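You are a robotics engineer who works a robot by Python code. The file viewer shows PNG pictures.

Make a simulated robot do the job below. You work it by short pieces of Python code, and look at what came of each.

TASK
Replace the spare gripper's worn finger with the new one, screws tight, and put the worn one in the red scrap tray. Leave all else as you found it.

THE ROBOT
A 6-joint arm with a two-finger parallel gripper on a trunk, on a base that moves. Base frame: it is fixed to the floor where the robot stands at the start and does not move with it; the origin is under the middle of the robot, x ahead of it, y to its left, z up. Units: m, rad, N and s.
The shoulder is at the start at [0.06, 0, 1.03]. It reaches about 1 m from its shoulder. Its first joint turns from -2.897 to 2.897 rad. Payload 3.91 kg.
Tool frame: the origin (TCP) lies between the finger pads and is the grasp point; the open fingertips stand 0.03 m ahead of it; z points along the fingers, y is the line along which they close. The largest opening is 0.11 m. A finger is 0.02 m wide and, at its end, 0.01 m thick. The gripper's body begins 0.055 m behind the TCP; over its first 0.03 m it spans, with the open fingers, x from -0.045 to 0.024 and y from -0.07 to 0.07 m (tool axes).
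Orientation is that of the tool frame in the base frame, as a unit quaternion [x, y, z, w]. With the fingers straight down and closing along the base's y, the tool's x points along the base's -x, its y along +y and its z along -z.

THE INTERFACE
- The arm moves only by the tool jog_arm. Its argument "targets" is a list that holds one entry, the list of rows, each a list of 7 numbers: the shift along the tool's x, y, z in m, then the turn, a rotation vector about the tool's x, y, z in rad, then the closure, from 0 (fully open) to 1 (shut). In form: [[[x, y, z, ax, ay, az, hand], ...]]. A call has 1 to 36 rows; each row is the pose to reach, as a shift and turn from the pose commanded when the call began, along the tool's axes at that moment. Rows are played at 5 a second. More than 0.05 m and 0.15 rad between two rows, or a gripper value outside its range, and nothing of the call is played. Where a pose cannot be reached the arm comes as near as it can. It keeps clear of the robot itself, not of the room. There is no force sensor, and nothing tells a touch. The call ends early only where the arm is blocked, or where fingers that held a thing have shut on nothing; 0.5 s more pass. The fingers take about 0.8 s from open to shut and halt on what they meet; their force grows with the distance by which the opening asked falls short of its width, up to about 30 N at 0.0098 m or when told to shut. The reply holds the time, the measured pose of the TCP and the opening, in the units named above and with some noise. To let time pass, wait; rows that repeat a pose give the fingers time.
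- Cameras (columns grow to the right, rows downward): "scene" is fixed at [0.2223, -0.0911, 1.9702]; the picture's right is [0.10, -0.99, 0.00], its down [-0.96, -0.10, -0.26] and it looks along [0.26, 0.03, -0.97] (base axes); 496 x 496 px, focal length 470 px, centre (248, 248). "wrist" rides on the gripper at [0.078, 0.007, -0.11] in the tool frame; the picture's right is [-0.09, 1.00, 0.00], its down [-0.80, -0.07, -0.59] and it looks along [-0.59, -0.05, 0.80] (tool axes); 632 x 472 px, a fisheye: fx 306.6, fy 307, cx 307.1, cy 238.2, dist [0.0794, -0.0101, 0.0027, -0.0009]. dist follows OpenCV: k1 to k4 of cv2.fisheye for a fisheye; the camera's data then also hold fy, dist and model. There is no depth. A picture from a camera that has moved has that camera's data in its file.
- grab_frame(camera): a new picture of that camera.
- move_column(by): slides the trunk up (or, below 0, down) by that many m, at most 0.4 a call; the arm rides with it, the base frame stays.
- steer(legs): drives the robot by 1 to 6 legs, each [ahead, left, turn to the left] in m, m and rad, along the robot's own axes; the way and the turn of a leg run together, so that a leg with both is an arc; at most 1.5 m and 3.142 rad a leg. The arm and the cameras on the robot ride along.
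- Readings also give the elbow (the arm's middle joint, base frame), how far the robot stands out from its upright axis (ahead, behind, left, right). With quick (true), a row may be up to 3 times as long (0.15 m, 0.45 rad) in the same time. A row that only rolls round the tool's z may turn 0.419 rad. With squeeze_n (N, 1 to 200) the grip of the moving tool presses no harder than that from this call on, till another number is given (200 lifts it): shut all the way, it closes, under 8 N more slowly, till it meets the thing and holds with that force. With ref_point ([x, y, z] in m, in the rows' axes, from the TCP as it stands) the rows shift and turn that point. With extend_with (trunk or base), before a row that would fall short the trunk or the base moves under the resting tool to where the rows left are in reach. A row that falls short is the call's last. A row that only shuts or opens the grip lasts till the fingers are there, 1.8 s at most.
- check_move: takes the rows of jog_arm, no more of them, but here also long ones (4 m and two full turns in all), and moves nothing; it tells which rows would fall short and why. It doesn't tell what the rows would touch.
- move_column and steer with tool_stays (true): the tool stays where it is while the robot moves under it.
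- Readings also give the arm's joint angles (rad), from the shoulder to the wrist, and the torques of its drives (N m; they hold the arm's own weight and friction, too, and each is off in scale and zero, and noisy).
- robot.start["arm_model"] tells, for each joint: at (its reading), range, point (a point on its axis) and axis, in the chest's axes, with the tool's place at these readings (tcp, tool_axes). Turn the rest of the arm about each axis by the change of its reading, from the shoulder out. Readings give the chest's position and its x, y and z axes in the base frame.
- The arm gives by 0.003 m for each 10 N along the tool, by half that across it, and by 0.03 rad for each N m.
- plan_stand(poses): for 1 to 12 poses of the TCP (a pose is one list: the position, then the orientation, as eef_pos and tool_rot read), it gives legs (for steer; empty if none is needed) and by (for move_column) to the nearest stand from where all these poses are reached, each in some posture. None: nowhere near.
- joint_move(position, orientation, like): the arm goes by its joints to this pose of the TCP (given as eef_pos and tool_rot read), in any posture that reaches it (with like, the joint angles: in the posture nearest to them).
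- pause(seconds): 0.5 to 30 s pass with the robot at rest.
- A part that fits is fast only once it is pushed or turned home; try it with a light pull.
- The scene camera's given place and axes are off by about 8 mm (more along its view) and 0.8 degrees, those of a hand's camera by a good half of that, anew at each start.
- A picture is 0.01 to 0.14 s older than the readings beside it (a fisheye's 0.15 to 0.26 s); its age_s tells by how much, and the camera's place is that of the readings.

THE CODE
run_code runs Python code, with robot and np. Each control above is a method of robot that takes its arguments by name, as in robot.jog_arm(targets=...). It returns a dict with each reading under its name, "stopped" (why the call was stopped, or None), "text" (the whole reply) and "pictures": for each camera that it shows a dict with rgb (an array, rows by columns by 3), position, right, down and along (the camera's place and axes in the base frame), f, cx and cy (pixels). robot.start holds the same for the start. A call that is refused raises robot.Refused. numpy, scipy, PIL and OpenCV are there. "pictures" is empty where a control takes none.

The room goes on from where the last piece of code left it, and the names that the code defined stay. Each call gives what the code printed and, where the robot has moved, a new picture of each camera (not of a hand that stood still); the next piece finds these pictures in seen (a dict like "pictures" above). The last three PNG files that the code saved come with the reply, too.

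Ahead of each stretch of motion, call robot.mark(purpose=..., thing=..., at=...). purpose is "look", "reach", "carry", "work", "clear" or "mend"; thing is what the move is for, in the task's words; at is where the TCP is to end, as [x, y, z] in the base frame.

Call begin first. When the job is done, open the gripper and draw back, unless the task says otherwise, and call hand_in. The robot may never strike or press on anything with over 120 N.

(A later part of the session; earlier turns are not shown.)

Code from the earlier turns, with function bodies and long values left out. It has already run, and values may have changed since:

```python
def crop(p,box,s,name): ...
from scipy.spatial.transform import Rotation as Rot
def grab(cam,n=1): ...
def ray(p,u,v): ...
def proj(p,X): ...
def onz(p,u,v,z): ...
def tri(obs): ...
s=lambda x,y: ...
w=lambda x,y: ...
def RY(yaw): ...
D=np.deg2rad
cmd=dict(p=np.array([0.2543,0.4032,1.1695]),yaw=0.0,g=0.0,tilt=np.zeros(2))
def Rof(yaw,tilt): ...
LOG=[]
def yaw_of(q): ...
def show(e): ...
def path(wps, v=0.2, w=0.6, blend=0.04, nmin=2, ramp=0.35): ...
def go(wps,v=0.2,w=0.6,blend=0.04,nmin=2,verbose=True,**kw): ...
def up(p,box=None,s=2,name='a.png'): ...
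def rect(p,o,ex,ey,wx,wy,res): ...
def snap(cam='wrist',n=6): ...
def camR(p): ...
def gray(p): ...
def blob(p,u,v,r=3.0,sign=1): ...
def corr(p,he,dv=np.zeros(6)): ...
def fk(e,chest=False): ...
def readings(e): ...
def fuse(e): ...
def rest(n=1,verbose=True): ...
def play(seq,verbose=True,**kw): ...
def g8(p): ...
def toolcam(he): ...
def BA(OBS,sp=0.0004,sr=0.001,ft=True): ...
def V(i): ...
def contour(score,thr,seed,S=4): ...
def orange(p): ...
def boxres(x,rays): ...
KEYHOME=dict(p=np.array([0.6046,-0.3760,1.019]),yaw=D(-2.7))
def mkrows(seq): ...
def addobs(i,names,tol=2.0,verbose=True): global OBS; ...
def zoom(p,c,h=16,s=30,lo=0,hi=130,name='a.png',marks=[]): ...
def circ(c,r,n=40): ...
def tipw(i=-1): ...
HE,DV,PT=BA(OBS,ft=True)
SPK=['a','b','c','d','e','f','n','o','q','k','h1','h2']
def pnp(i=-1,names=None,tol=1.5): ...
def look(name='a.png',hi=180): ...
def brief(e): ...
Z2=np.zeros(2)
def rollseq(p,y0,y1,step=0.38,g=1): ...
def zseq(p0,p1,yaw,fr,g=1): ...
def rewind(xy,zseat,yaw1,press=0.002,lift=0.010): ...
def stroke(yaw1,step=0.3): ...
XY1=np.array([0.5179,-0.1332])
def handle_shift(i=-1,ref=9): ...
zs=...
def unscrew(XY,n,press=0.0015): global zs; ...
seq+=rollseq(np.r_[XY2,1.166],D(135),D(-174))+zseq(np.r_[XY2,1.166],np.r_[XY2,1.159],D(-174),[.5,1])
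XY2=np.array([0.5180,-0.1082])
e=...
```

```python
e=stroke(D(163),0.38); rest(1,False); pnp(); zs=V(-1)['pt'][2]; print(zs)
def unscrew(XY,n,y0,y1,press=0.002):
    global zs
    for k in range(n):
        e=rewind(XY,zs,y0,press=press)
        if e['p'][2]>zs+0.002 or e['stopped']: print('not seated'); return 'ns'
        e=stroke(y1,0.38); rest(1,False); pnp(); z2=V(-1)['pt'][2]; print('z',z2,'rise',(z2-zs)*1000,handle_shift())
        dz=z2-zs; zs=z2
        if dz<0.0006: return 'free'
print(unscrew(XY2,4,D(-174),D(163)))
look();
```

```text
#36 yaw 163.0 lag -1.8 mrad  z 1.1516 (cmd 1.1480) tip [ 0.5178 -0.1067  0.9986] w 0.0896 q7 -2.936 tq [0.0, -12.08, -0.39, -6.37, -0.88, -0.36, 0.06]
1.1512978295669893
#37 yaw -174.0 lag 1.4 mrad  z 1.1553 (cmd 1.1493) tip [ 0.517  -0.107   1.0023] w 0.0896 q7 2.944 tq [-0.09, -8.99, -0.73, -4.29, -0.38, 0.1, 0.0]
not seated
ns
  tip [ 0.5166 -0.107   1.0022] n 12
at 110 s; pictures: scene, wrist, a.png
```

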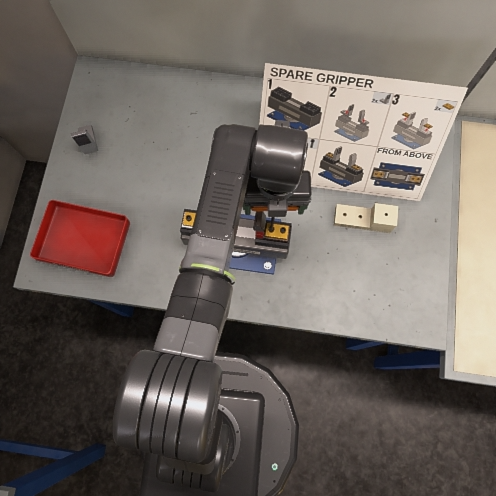

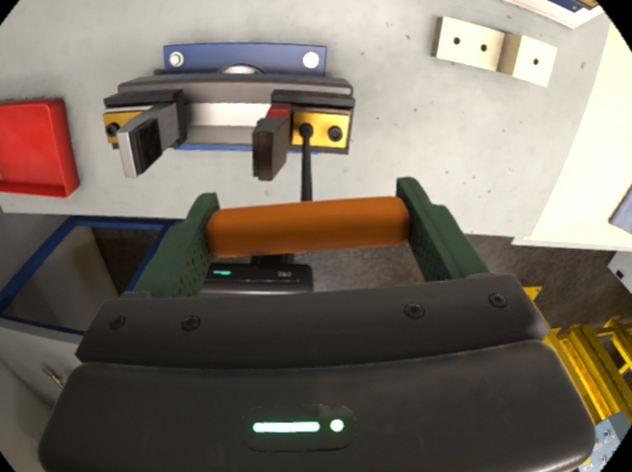

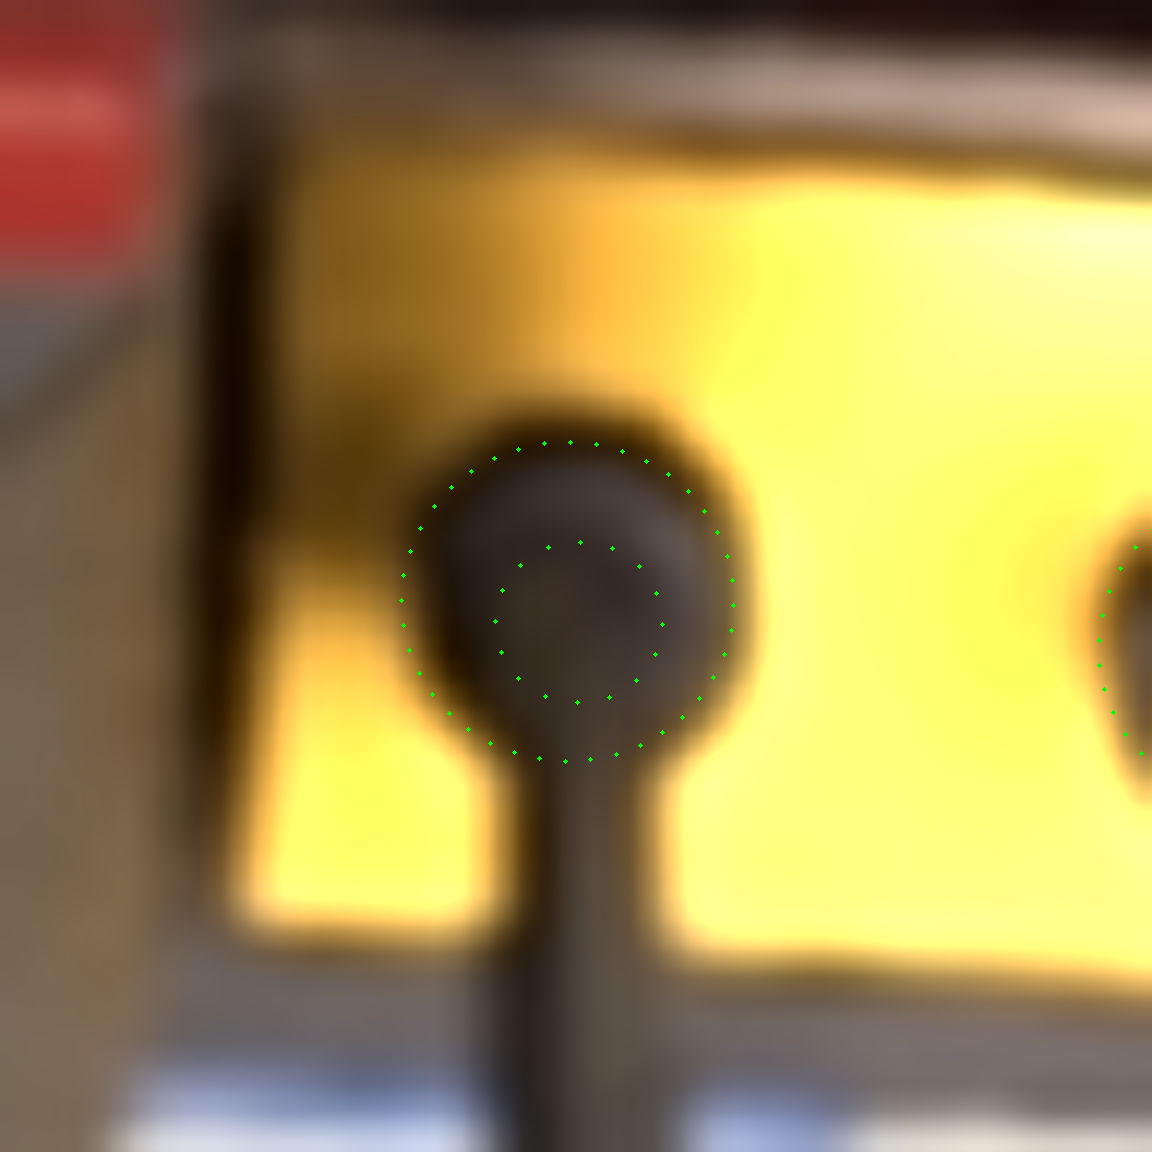

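```python
TIP=np.array([-0.0003,-0.00035,0.154])
e=go([(cmd['p'],D(-135),1)],w=0.7,verbose=False); brief(e)
if e['p'][2]<zs+0.002:
    e=stroke(D(163),0.38); rest(1,False); pnp(); z2=V(-1)['pt'][2]; print(z2,z2-zs,handle_shift()); zs=z2
    print(unscrew(XY2,4,D(-141),D(163)))
look();
```

```text
#38 yaw -135.0 lag 0.7 mrad  z 1.1503 (cmd 1.1493) tip [ 0.5166 -0.1077  0.9963] w 0.0896 q7 2.264 tq [-0.9, -12.37, -0.7, -6.5, -0.76, 0.19, 0.05]
#39 yaw 163.0 lag -3.8 mrad  z 1.1525 (cmd 1.1493) tip [ 0.5164 -0.1068  0.9985] w 0.0896 q7 -2.936 tq [0.29, -11.76, -0.51, -5.37, -0.78, 0.01, -0.01]
1.152133587786816 0.0008357582198266211 [-0.0266  0.2173]
#40 yaw -141.0 lag 3.6 mrad  z 1.1522 (cmd 1.1501) tip [ 0.5169 -0.107   0.9982] w 0.0896 q7 2.365 tq [0.7, -12.43, -0.55, -6.27, -0.9, 0.06, -0.02]
#41 yaw 163.0 lag -0.5 mrad  z 1.1533 (cmd 1.1501) tip [ 0.517  -0.1065  0.9993] w 0.0896 q7 -2.939 tq [0.38, -10.89, -0.76, -4.75, -0.77, -0.09, 0.02]
z 1.1531014593777416 rise 0.9678715909255953 [-0.0391  0.2153]
#42 yaw -141.0 lag 3.3 mrad  z 1.1531 (cmd 1.1511) tip [ 0.5175 -0.1069  0.9991] w 0.0896 q7 2.367 tq [0.05, -12.75, -0.7, -6.47, -1.35, -0.1, -0.04]
#43 yaw 163.0 lag -0.8 mrad  z 1.1541 (cmd 1.1511) tip [ 0.5164 -0.1071  1.0001] w 0.0896 q7 -2.939 tq [-0.09, -11.38, -0.36, -5.01, -1.09, -0.15, 0.04]
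z 1.1539279283861765 rise 0.8264690084349713 [0.0064 0.1451]
#44 yaw -141.0 lag 4.1 mrad  z 1.1539 (cmd 1.1519) tip [ 0.5165 -0.1072  0.9999] w 0.0896 q7 2.367 tq [-0.77, -13.0, -0.45, -6.1, -0.65, -0.06, -0.01]
#45 yaw 163.0 lag 0.9 mrad  z 1.1545 (cmd 1.1519) tip [ 0.5168 -0.1068  1.0005] w 0.0896 q7 -2.939 tq [-0.27, -11.42, -0.11, -6.52, -0.7, 0.11, -0.02]
z 1.154557279222954 rise 0.6293508367773981 [-0.0273  0.2074]
#46 yaw -141.0 lag 4.2 mrad  z 1.1552 (cmd 1.1526) tip [ 0.5166 -0.1076  1.0012] w 0.0896 q7 2.363 tq [0.43, -12.37, -0.22, -5.82, -0.91, -0.29, -0.01]
#47 yaw 163.0 lag 2.5 mrad  z 1.1546 (cmd 1.1526) tip [ 0.5165 -0.1072  1.0006] w 0.0896 q7 -2.939 tq [0.28, -12.11, -0.25, -6.57, -0.85, -0.39, 0.01]
z 1.1546529354107025 rise 0.09565618774853846 [-0.0131  0.183 ]
free
  tip [ 0.5165 -0.107   1.0007] n 8
at 151 s; pictures: scene, wrist, a.png
```

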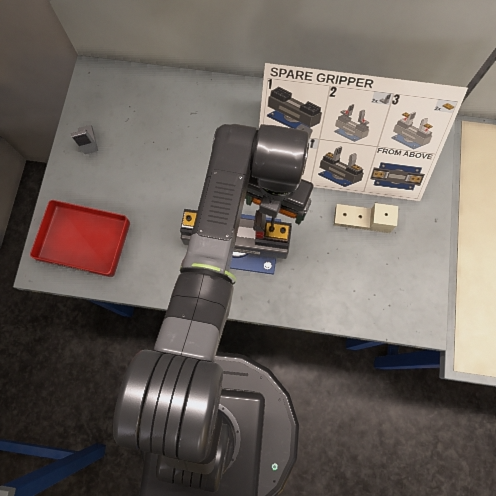

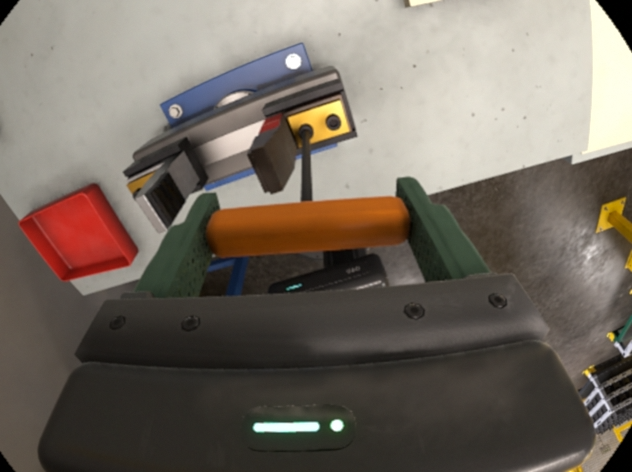

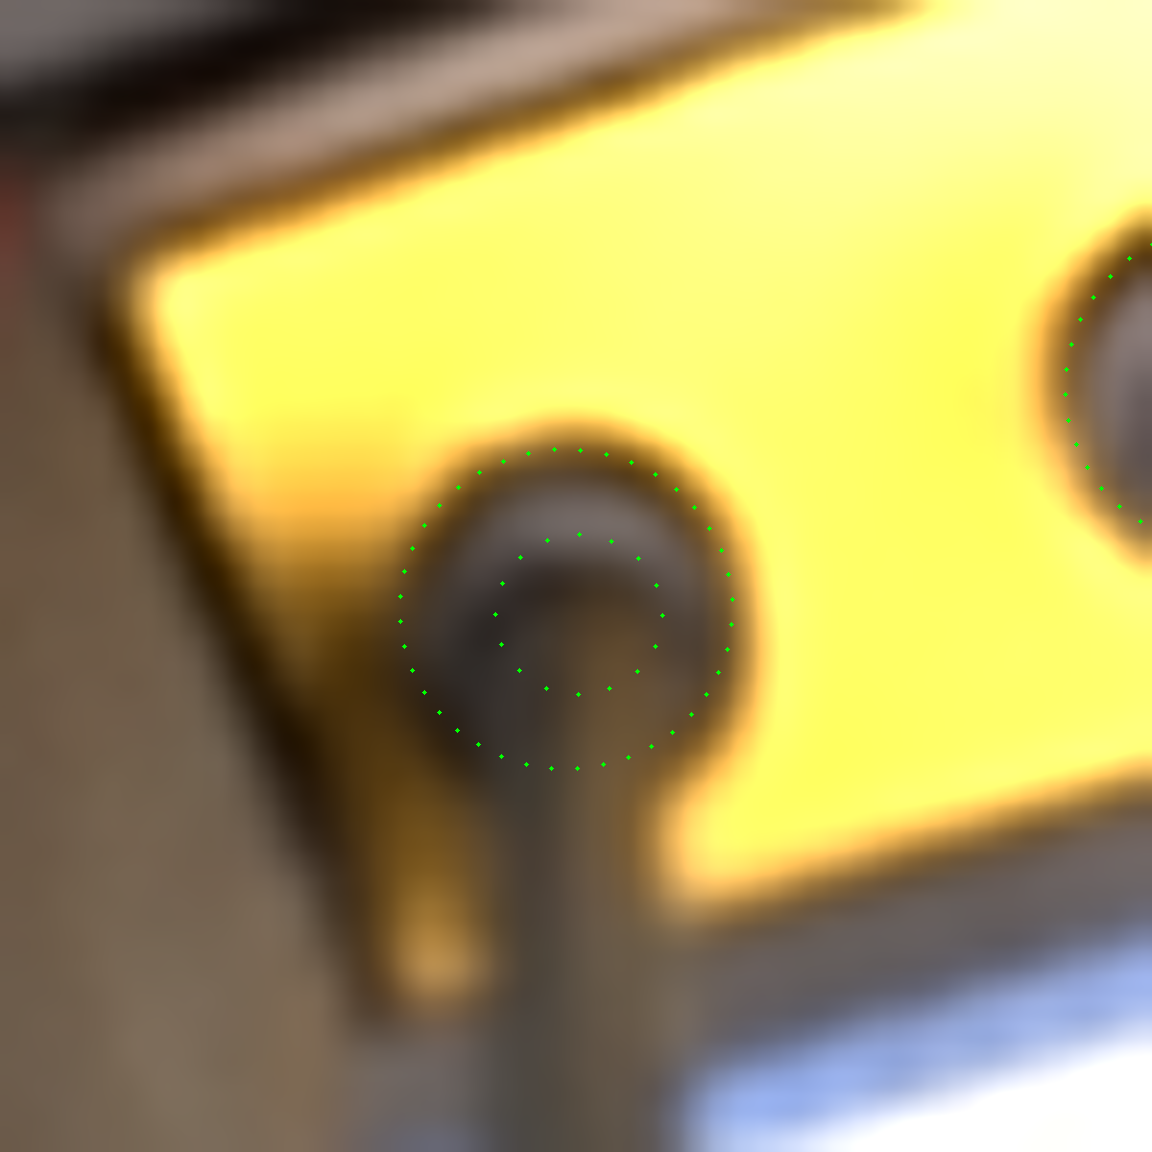

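```python
PT['h0']=np.array([0.6046,-0.3758,0.917])
for i in (6,7,8,27,37):
    u,v=proj(V(i),PT['h0'])[0]; b=blob(V(i),u,v,5); print(i,np.array(b)-[u,v],onz(V(i),*b,0.917))
print(onz(V(4),150+932/6,70+412/6,0.917),onz(V(5),150+778/5,70+420/5,0.917),PT['k1'],PT['k2'])
robot.mark(purpose='carry',thing='hex key back to its block',at=KEYHOME['p'].tolist())
e=go([(np.r_[XY2,1.178],D(160),1),((0.54,-0.19,1.175),D(110),1),((0.6046,-0.3765,1.12),D(5),1),((0.6046,-0.3765,1.082),D(-2.7),1)],v=0.12,w=0.72,blend=0.012)
e=rest(1); pnp(names=SPK+['m','p']); print(tipw())
zoom(V(-1),(306,130),24,24,hi=255,marks=[proj(V(-1),circ(PT['h0'],0.0045)),proj(V(-1),circ(tipw(),0.003,16))]);
```

```text
6 [1.2304 0.5977] [ 0.6042 -0.3777  0.917 ]
7 [1.2984 0.5852] [ 0.6042 -0.3778  0.917 ]
8 [1.3323 0.6612] [ 0.6042 -0.3778  0.917 ]
27 [1.3691 0.6909] [ 0.6042 -0.3781  0.917 ]
37 [1.4684 0.7202] [ 0.6042 -0.3782  0.917 ]
[ 0.6049 -0.3758  0.917 ] [ 0.6051 -0.3758  0.917 ] [ 0.578  -0.4017  0.9173] [ 0.5807 -0.3461  0.9182]
#48 t=157.5 pos [ 0.6029 -0.3788  1.0819] err mm [-1.7 -2.3 -0.1] yaw -2.6/-2.7 z [-0.004   0.0021] w 0.0896 
    q [0.508, 0.873, 0.0, 0.716, -0.002, 1.553, -0.461] tq [-0.58, -25.06, -0.72, -8.42, -1.4, -0.13, 0.05]
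  rest: p [ 0.603  -0.3778  1.0821] err [-1.6069 -1.2702  0.0519] rot [1.8262 2.8758 2.2733] w 0.0896 tq [ -0.06 -24.91  -0.53  -8.77  -1.28   0.    -0.05]
[ 0.6028 -0.3769  0.9271]
at 158 s; pictures: scene, wrist, a.png
```

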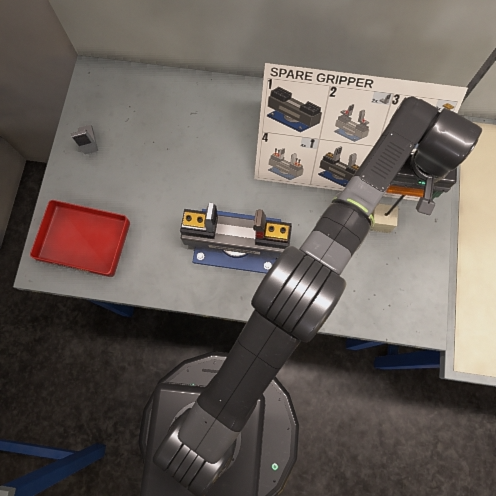

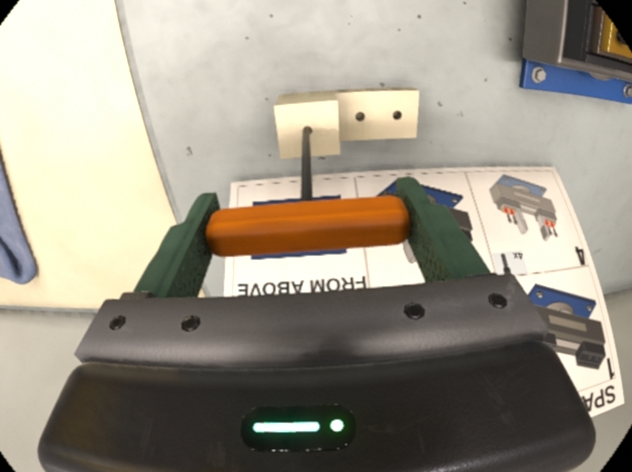

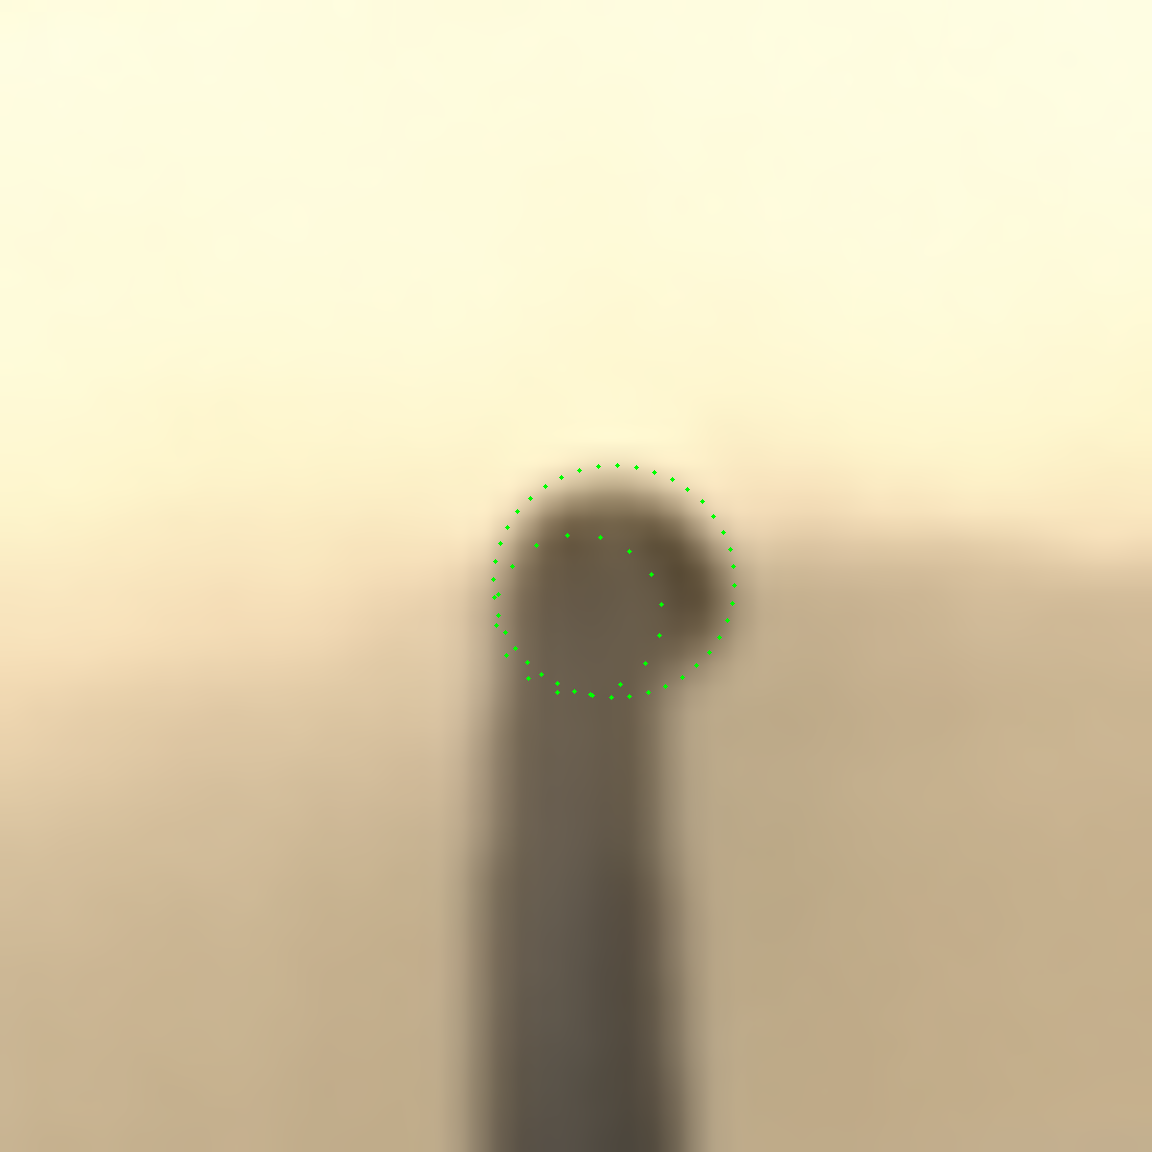

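```python
PT['h0']=np.array([0.6043,-0.3758,0.9195])
e=go([((0.6060,-0.3754,1.078),None,1),((0.6060,-0.3754,1.068),None,1)],v=0.02,verbose=False); brief(e)
if e['p'][2]<1.0695:
    e=go([((0.6052,-0.3758,1.0195),None,1)],v=0.05,verbose=False); brief(e)
up(e['W2'],(150,70,470,300),s=4)
```

```text
#49 yaw -2.7 lag 1.1 mrad  z 1.0673 (cmd 1.0680) tip [ 0.6047 -0.3752  0.9133] w 0.0896 q7 -0.457 tq [0.01, -25.01, -0.28, -8.97, -1.0, -0.29, -0.01]
#50 yaw -2.7 lag 2.5 mrad  z 1.0185 (cmd 1.0195) tip [ 0.6057 -0.3755  0.8645] w 0.0896 q7 -0.459 tq [0.3, -25.56, -0.24, -8.4, -1.11, -0.09, -0.05]
at 162 s; pictures: scene, wrist, a.png
```

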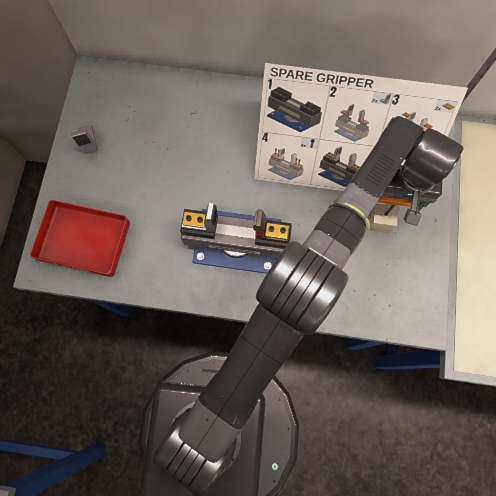

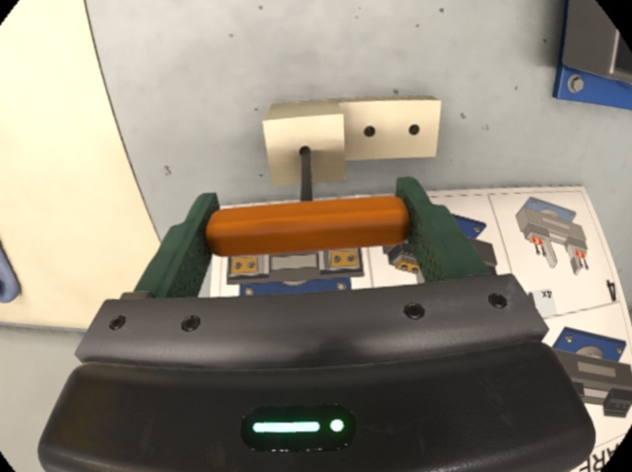

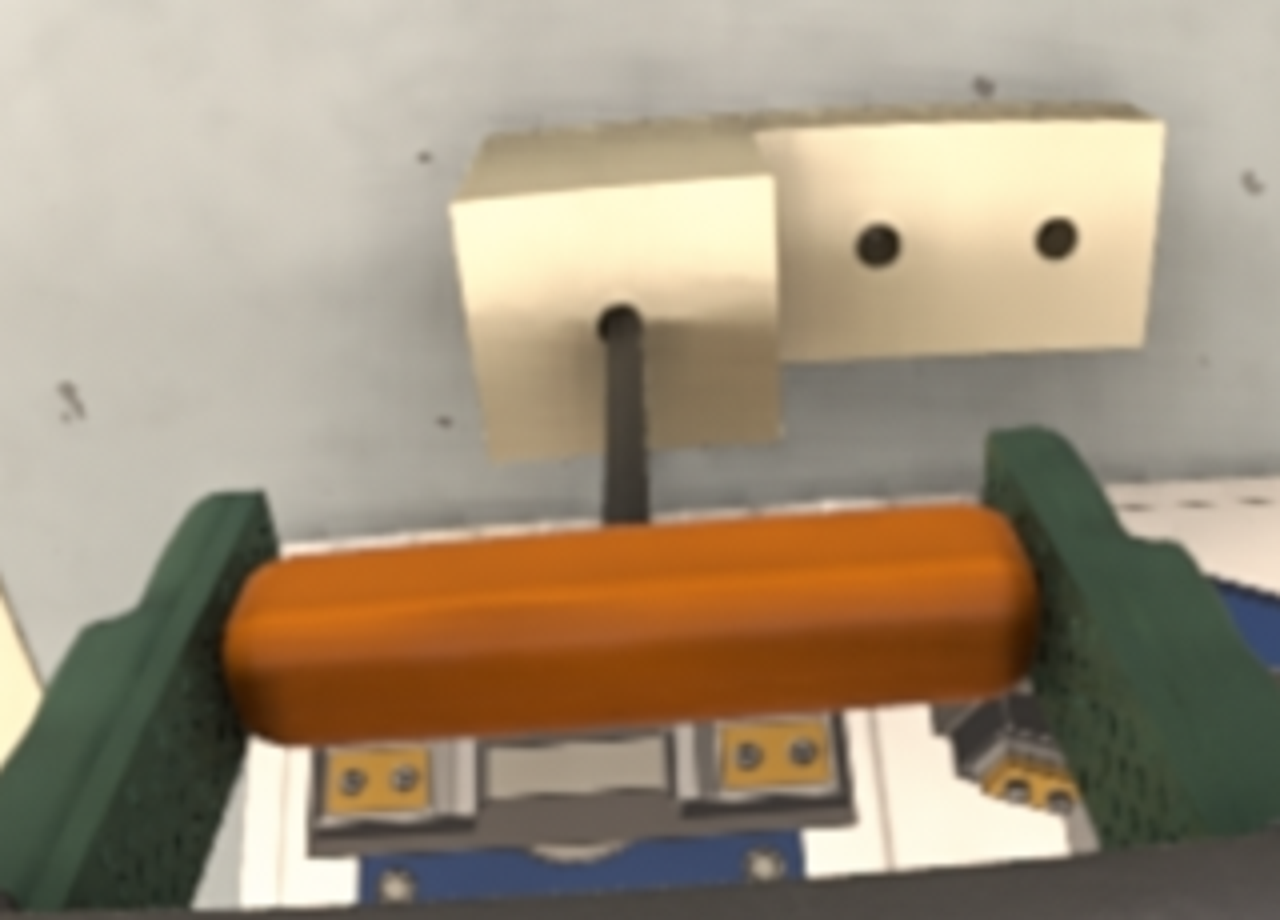

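```python
def Rof(yaw,tilt): return RY(yaw)*Rot.from_rotvec([tilt[0],tilt[1],0])
def mkrows(seq):
    Rc=Rof(cmd['yaw'],cmd['tilt']); rows=[]
    for p,yaw,g,t in seq:
        d=Rc.inv().apply(np.array(p)-cmd['p'])
        rv=Rc.inv().apply([0,0,yaw-cmd['yaw']]) if np.allclose(t,cmd['tilt']) else (Rc.inv()*Rof(yaw,t)).as_rotvec()
        rows.append([round(float(x),7) for x in (*d,*rv,min(1,max(0,g)))])
    return rows
YA=D(87.4); YB=D(-92.6); TH=D(12); TL=np.array([0,-TH])
def G(w): return 1-w/0.11
e=play(rollseq((0.6048,-0.3759,1.0195),cmd['yaw'],YA,0.3)[:0]+rollseq(cmd['p'],cmd['yaw'],YA,0.3)+[(cmd['p'],YA,0.0,Z2)])
robot.mark(purpose='reach',thing='outer screw',at=[0.5155,-0.137,1.025])
e=go([((0.6052,-0.3758,1.085),YA,0.0,Z2),((0.55,-0.23,1.085),YA,G(0.04),TL*0.7),((0.5150,-0.150,1.060),YA,G(0.032),TL)],v=0.18,blend=0.02)
e=rest(1)
up(e['W2'],(200,100,420,300),s=6)
```

```text
#51 t=163.6 pos [ 0.6055 -0.3751  1.0185] err mm [ 0.3  0.7 -1. ] yaw 87.6/87.4 z [-0.0028  0.0029] w 0.11 
    q [0.504, 0.913, 0.0, 0.819, 0.0, 1.41, -2.032] tq [-0.25, -25.88, -0.6, -8.24, -1.18, -0.18, 0.07]
#52 t=167.3 pos [ 0.515  -0.1492  1.0588] err mm [ 0.   0.8 -1.2] yaw 87.4/87.4 z [0.0074 0.2025] w 0.0339 
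    q [0.267, 0.503, 0.0, 1.381, 0.208, 1.309, -1.85] tq [0.34, -16.04, -0.19, -7.74, -1.02, 0.13, -0.08]
  rest: p [ 0.5146 -0.1488  1.0581] err [-0.3544  1.161  -1.8654] rot [-3.331   1.804   0.6231] w 0.0339 tq [ -0.35 -16.24   0.1   -7.37  -0.98  -0.01   0.  ]
at 168 s; pictures: scene, wrist, a.png
```

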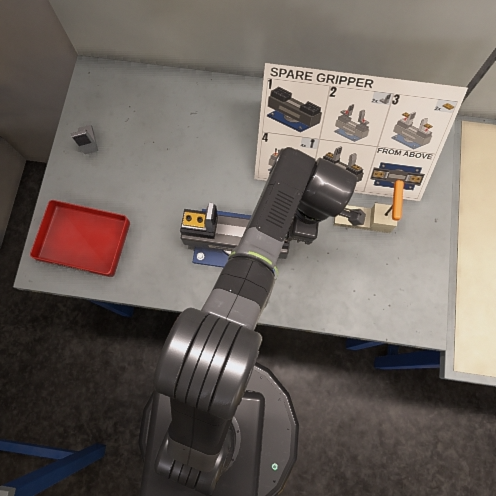

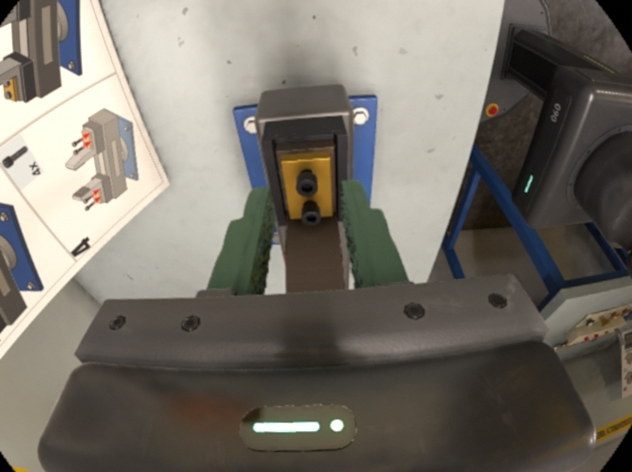

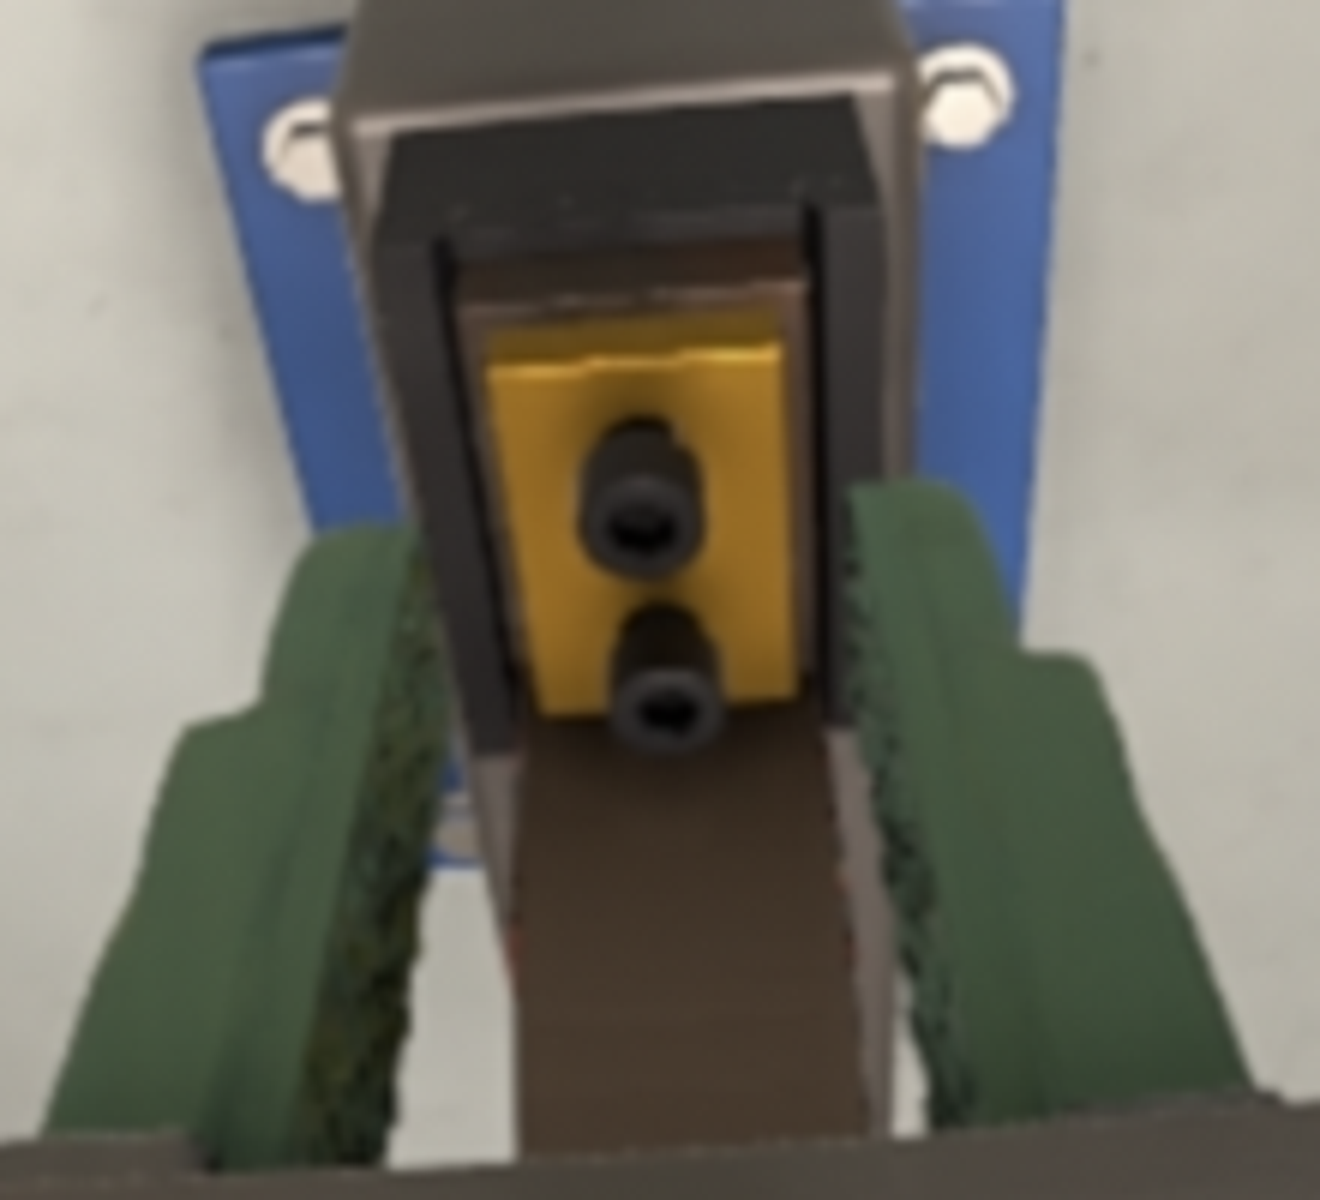

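```python
SPK=['a','b','c','d','e','f','m','n','o','p','q','k','h1','h2']
print(pnp(52),DV.get(52))
c52=lambda x,y:(V(52),200+x/6,100+y/6); c6=lambda x,y:(V(6),230+x/9,70+y/9); c1=lambda x,y:(V(1),x/3,y/3)
A0=D(-2.6); EU=np.array([-np.sin(A0),np.cos(A0),0]); EV=np.array([np.cos(A0),np.sin(A0),0]); EZ=np.array([0,0,1.])
S_OUT=np.array([0.5157,-0.1318,0]); S_IN=S_OUT+0.025*EU
def loc(X): X=np.array(X)-S_OUT; return np.round(1000*np.array([X@EU,X@EV,X[2]]),1)
def wld(u,v,z): return S_OUT+(u*EU+v*EV+z*EZ)/1000
print('heads',loc(onz(*c52(643,525),1.0046)),loc(onz(*c52(667,711),1.0046)))
for n,ob in dict(plateOutFar=[c52(488,372),c6(801,316),c1(778,456)],plateOutNear=[c52(781,350),c6(797,601),c1(853,382)],plateInFar=[c52(541,716),c6(328,316)],plateInNear=[c52(797,697),c6(335,598),c1(980,497)],footOutFar=[c52(457,308),c6(825,268)],footOutNear=[c52(806,284),c1(851,364)],jawOutNear=[c52(884,204),c6(840,657)],jawOutFar=[c52(372,240),c6(860,178),c1(738,455)],jawInFar=[c52(472,757),c6(143,183)]).items():
    X,r=tri(ob); print(n,loc(X),np.round(np.array(r)*1000,1))
for n,ob in dict(topBackFar=[c6(78,480),c1(925,757)],topBackNear=[c6(112,880),c1(1050,672)]).items():
    X,r=tri(ob); print(n,loc(X),np.round(np.array(r)*1000,1))
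def onplane(p,u,v,P0,nrm):
    o,d=ray(p,u,v); return o+d*((P0-o)@nrm)/(d@nrm)
print('kink',loc(onplane(*c6(255,745),wld(0,-18,0),EV)),loc(onplane(*c1(902,653),wld(0,18,0),EV)),loc(onplane(*c6(300,262),wld(0,18,0),EV)),loc(onplane(*c6(143,262),wld(0,18,0),EV)))
mk=[proj(V(52),circ(S+[0,0,z],0.006)) for S in (S_OUT,S_IN) for z in (1.0046,0.9966)]
zoom(V(52),(308,185),55,12,hi=110,marks=mk);
```

```text
4 [ 0.0004  0.0006  0.0002  0.0006 -0.0003 -0.0005]
heads [   0.6    0.3 1004.6] [  26.4   -0.1 1004.6]
plateOutFar [-11.1  14.2 991.4] [0.9 0.6 1. ]
plateOutNear [-11.3 -15.7 992.9] [1.1 0.6 1. ]
plateInFar [ 36.6  14.9 993.4] [0.1 0.1]
plateInNear [ 37.4 -16.2 991.5] [1.4 0.1 1.4]
footOutFar [-14.   18.  984.4] [0.3 0.3]
footOutNear [-13.7 -18.  985.2] [0.1 0.1]
jawOutNear [-17.8 -27.  977.3] [0.1 0.1]
jawOutFar [-17.9  26.6 975.9] [0.2 0.1 0.2]
jawInFar [ 57.4  26.8 978.6] [0.3 0.3]
topBackFar [  48.5   17.1 1065.6] [0.3 0.3]
topBackNear [  49.7  -18.1 1065.4] [1.6 1.6]
kink [  40.7  -18.  1031.2] [  41.8   18.  1027.6] [ 40.9  18.  980.4] [ 58.1  18.  978.2]
at 168 s; pictures: a.png
```

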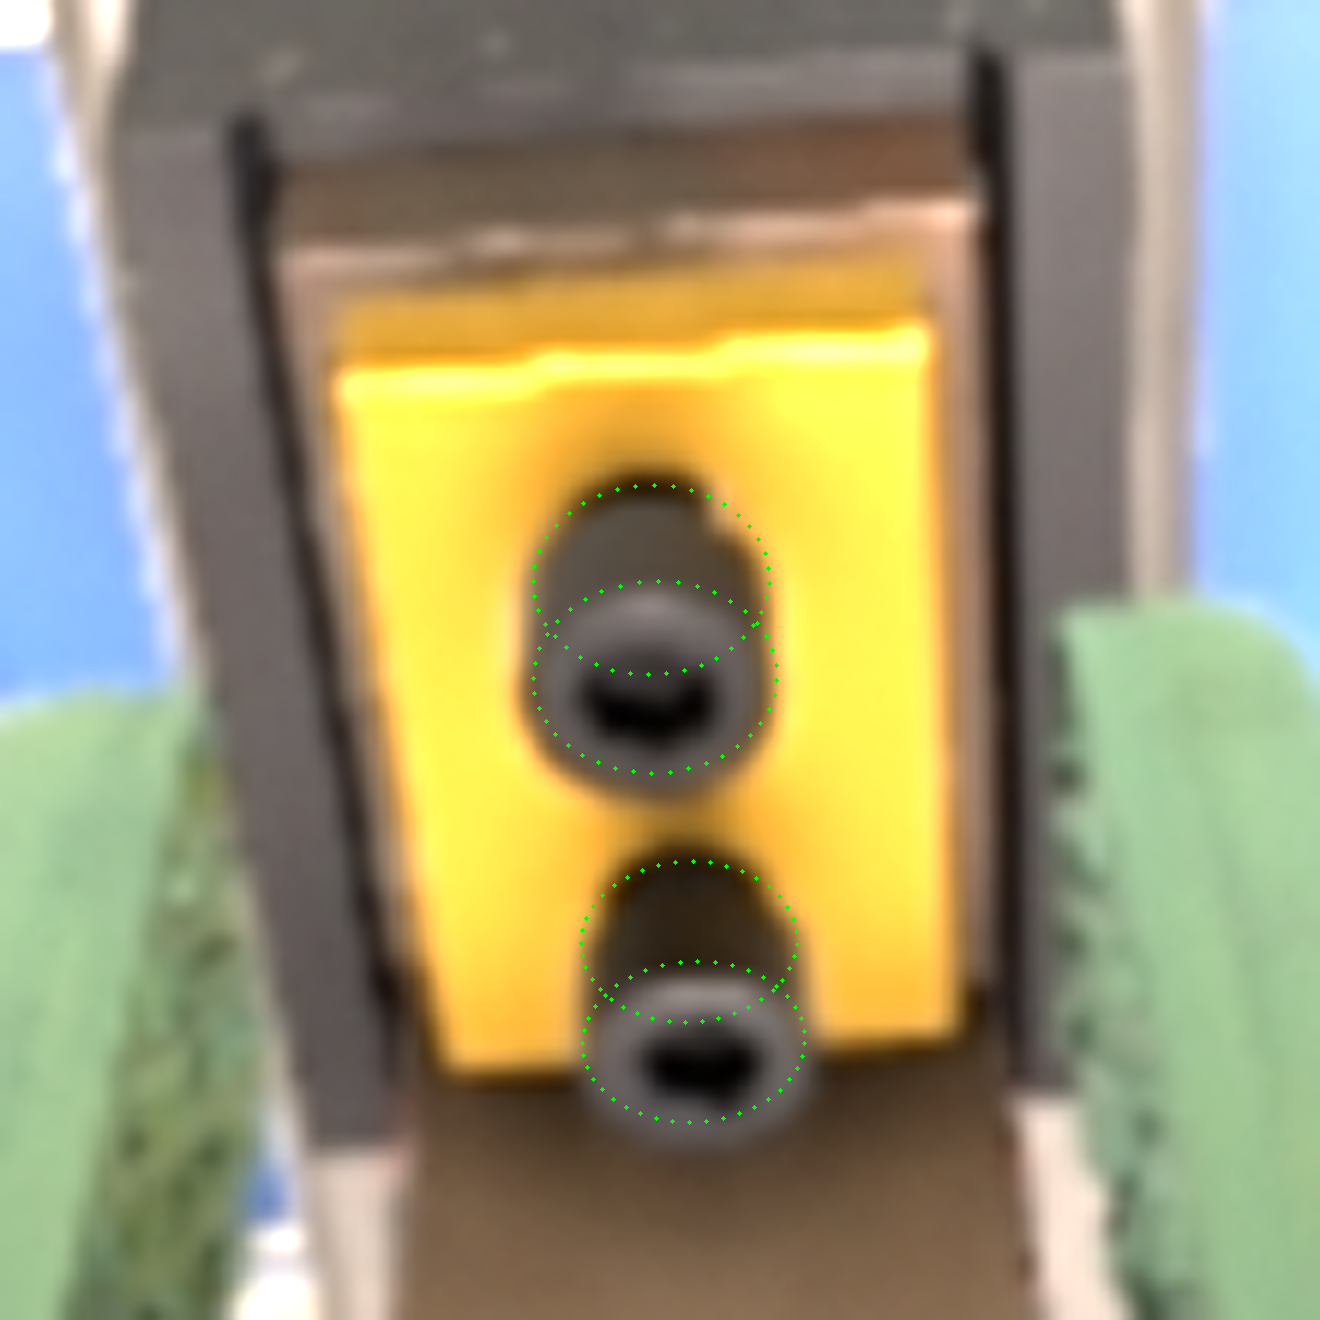

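```python
P1=wld(-6.4,0.2,1027.0)
seq=path([(P1,YA,G(0.026))],v=0.06)+[(P1,YA,1.0,TL)]
e=play(seq); e=rest(1); pnp(); print(loc(V(-1)['pt']))
mk=[proj(V(-1),circ(S+[0,0,z],0.0065)) for S in (S_OUT,) for z in (1.005,0.997)]
zoom(V(-1),(308,205),55,12,hi=110,marks=mk);
```

```text
#53 t=169.8 pos [ 0.5164 -0.1374  1.0257] err mm [ 0.8  0.8 -1.3] yaw 87.4/87.4 z [0.0089 0.2066] w 0.0117 
    q [0.246, 0.534, 0.0, 1.435, 0.216, 1.222, -1.852] tq [0.35, -16.33, -0.51, -7.04, -1.03, 0.0, 0.0]
  rest: p [ 0.5159 -0.1373  1.0256] err [ 0.2782  0.9347 -1.4124] rot [-1.2614  1.71   -0.1133] w 0.0117 tq [  0.44 -17.    -0.42  -7.32  -1.1   -0.04   0.04]
[  -5.1    0.1 1025.6]
at 170 s; pictures: scene, wrist, a.png
```

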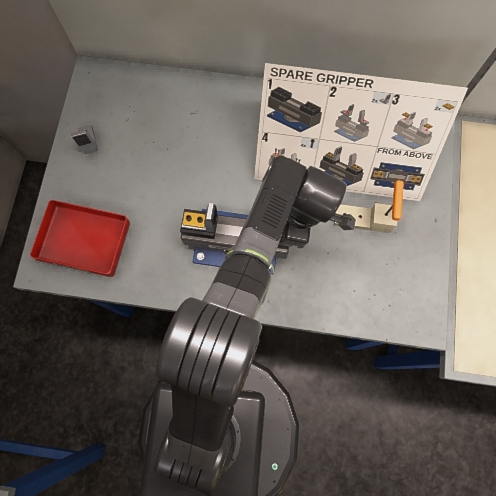

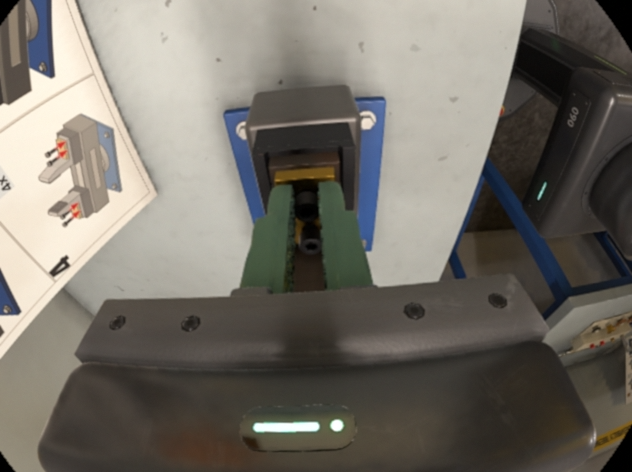

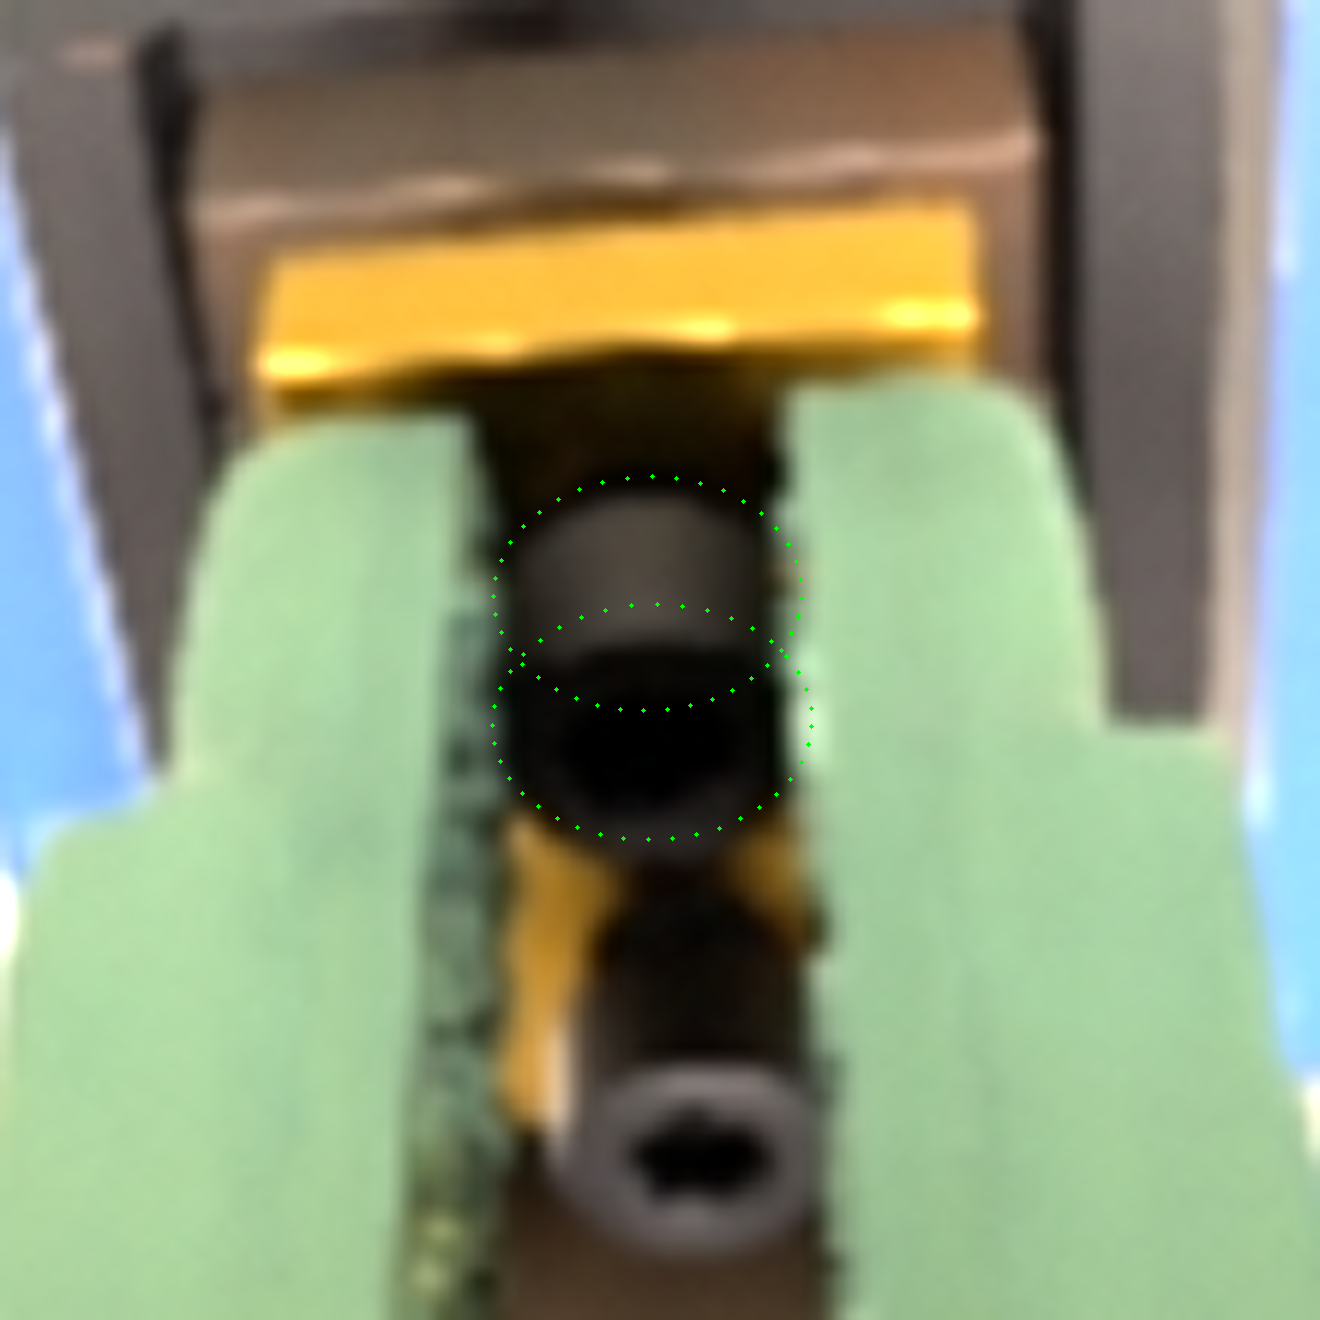

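```python
GR1=V(-1); GR1i=len(LOG)-1
robot.mark(purpose='carry',thing='outer screw to the block',at=[0.6068,-0.3175,0.917])
e=go([(P1+[0,0,0.006],None,1)],v=0.02)
if e['p'][2]>cmd['p'][2]-0.0035:
    e=go([(P1+[0,0,0.038],None,1)],v=0.05); e=rest(1); pnp()
print(loc(V(-1)['pt']))
zoom(V(-1),(308,185),55,12,hi=130);
```

```text
#54 t=171.4 pos [ 0.5151 -0.1394  1.0321] err mm [-0.5 -1.2 -0.9] yaw 87.4/87.4 z [0.0089 0.2066] w 0.0117 
    q [0.248, 0.525, 0.0, 1.428, 0.215, 1.237, -1.848] tq [0.11, -16.5, -0.39, -7.33, -0.94, 0.09, 0.01]
#55 t=172.8 pos [ 0.5149 -0.1374  1.0633] err mm [-0.7  0.8 -1.7] yaw 87.4/87.4 z [0.0089 0.2066] w 0.0117 
    q [0.246, 0.489, 0.0, 1.384, 0.209, 1.316, -1.829] tq [-0.09, -16.49, -0.63, -7.58, -0.96, 0.15, 0.1]
  rest: p [ 0.5153 -0.1375  1.0639] err [-0.3405  0.7264 -1.1129] rot [-1.1833  1.2897 -0.9193] w 0.0117 tq [  0.01 -15.72  -0.26  -7.32  -0.98  -0.12   0.05]
[  -5.7   -0.2 1063.9]
at 173 s; pictures: scene, wrist, a.png
```

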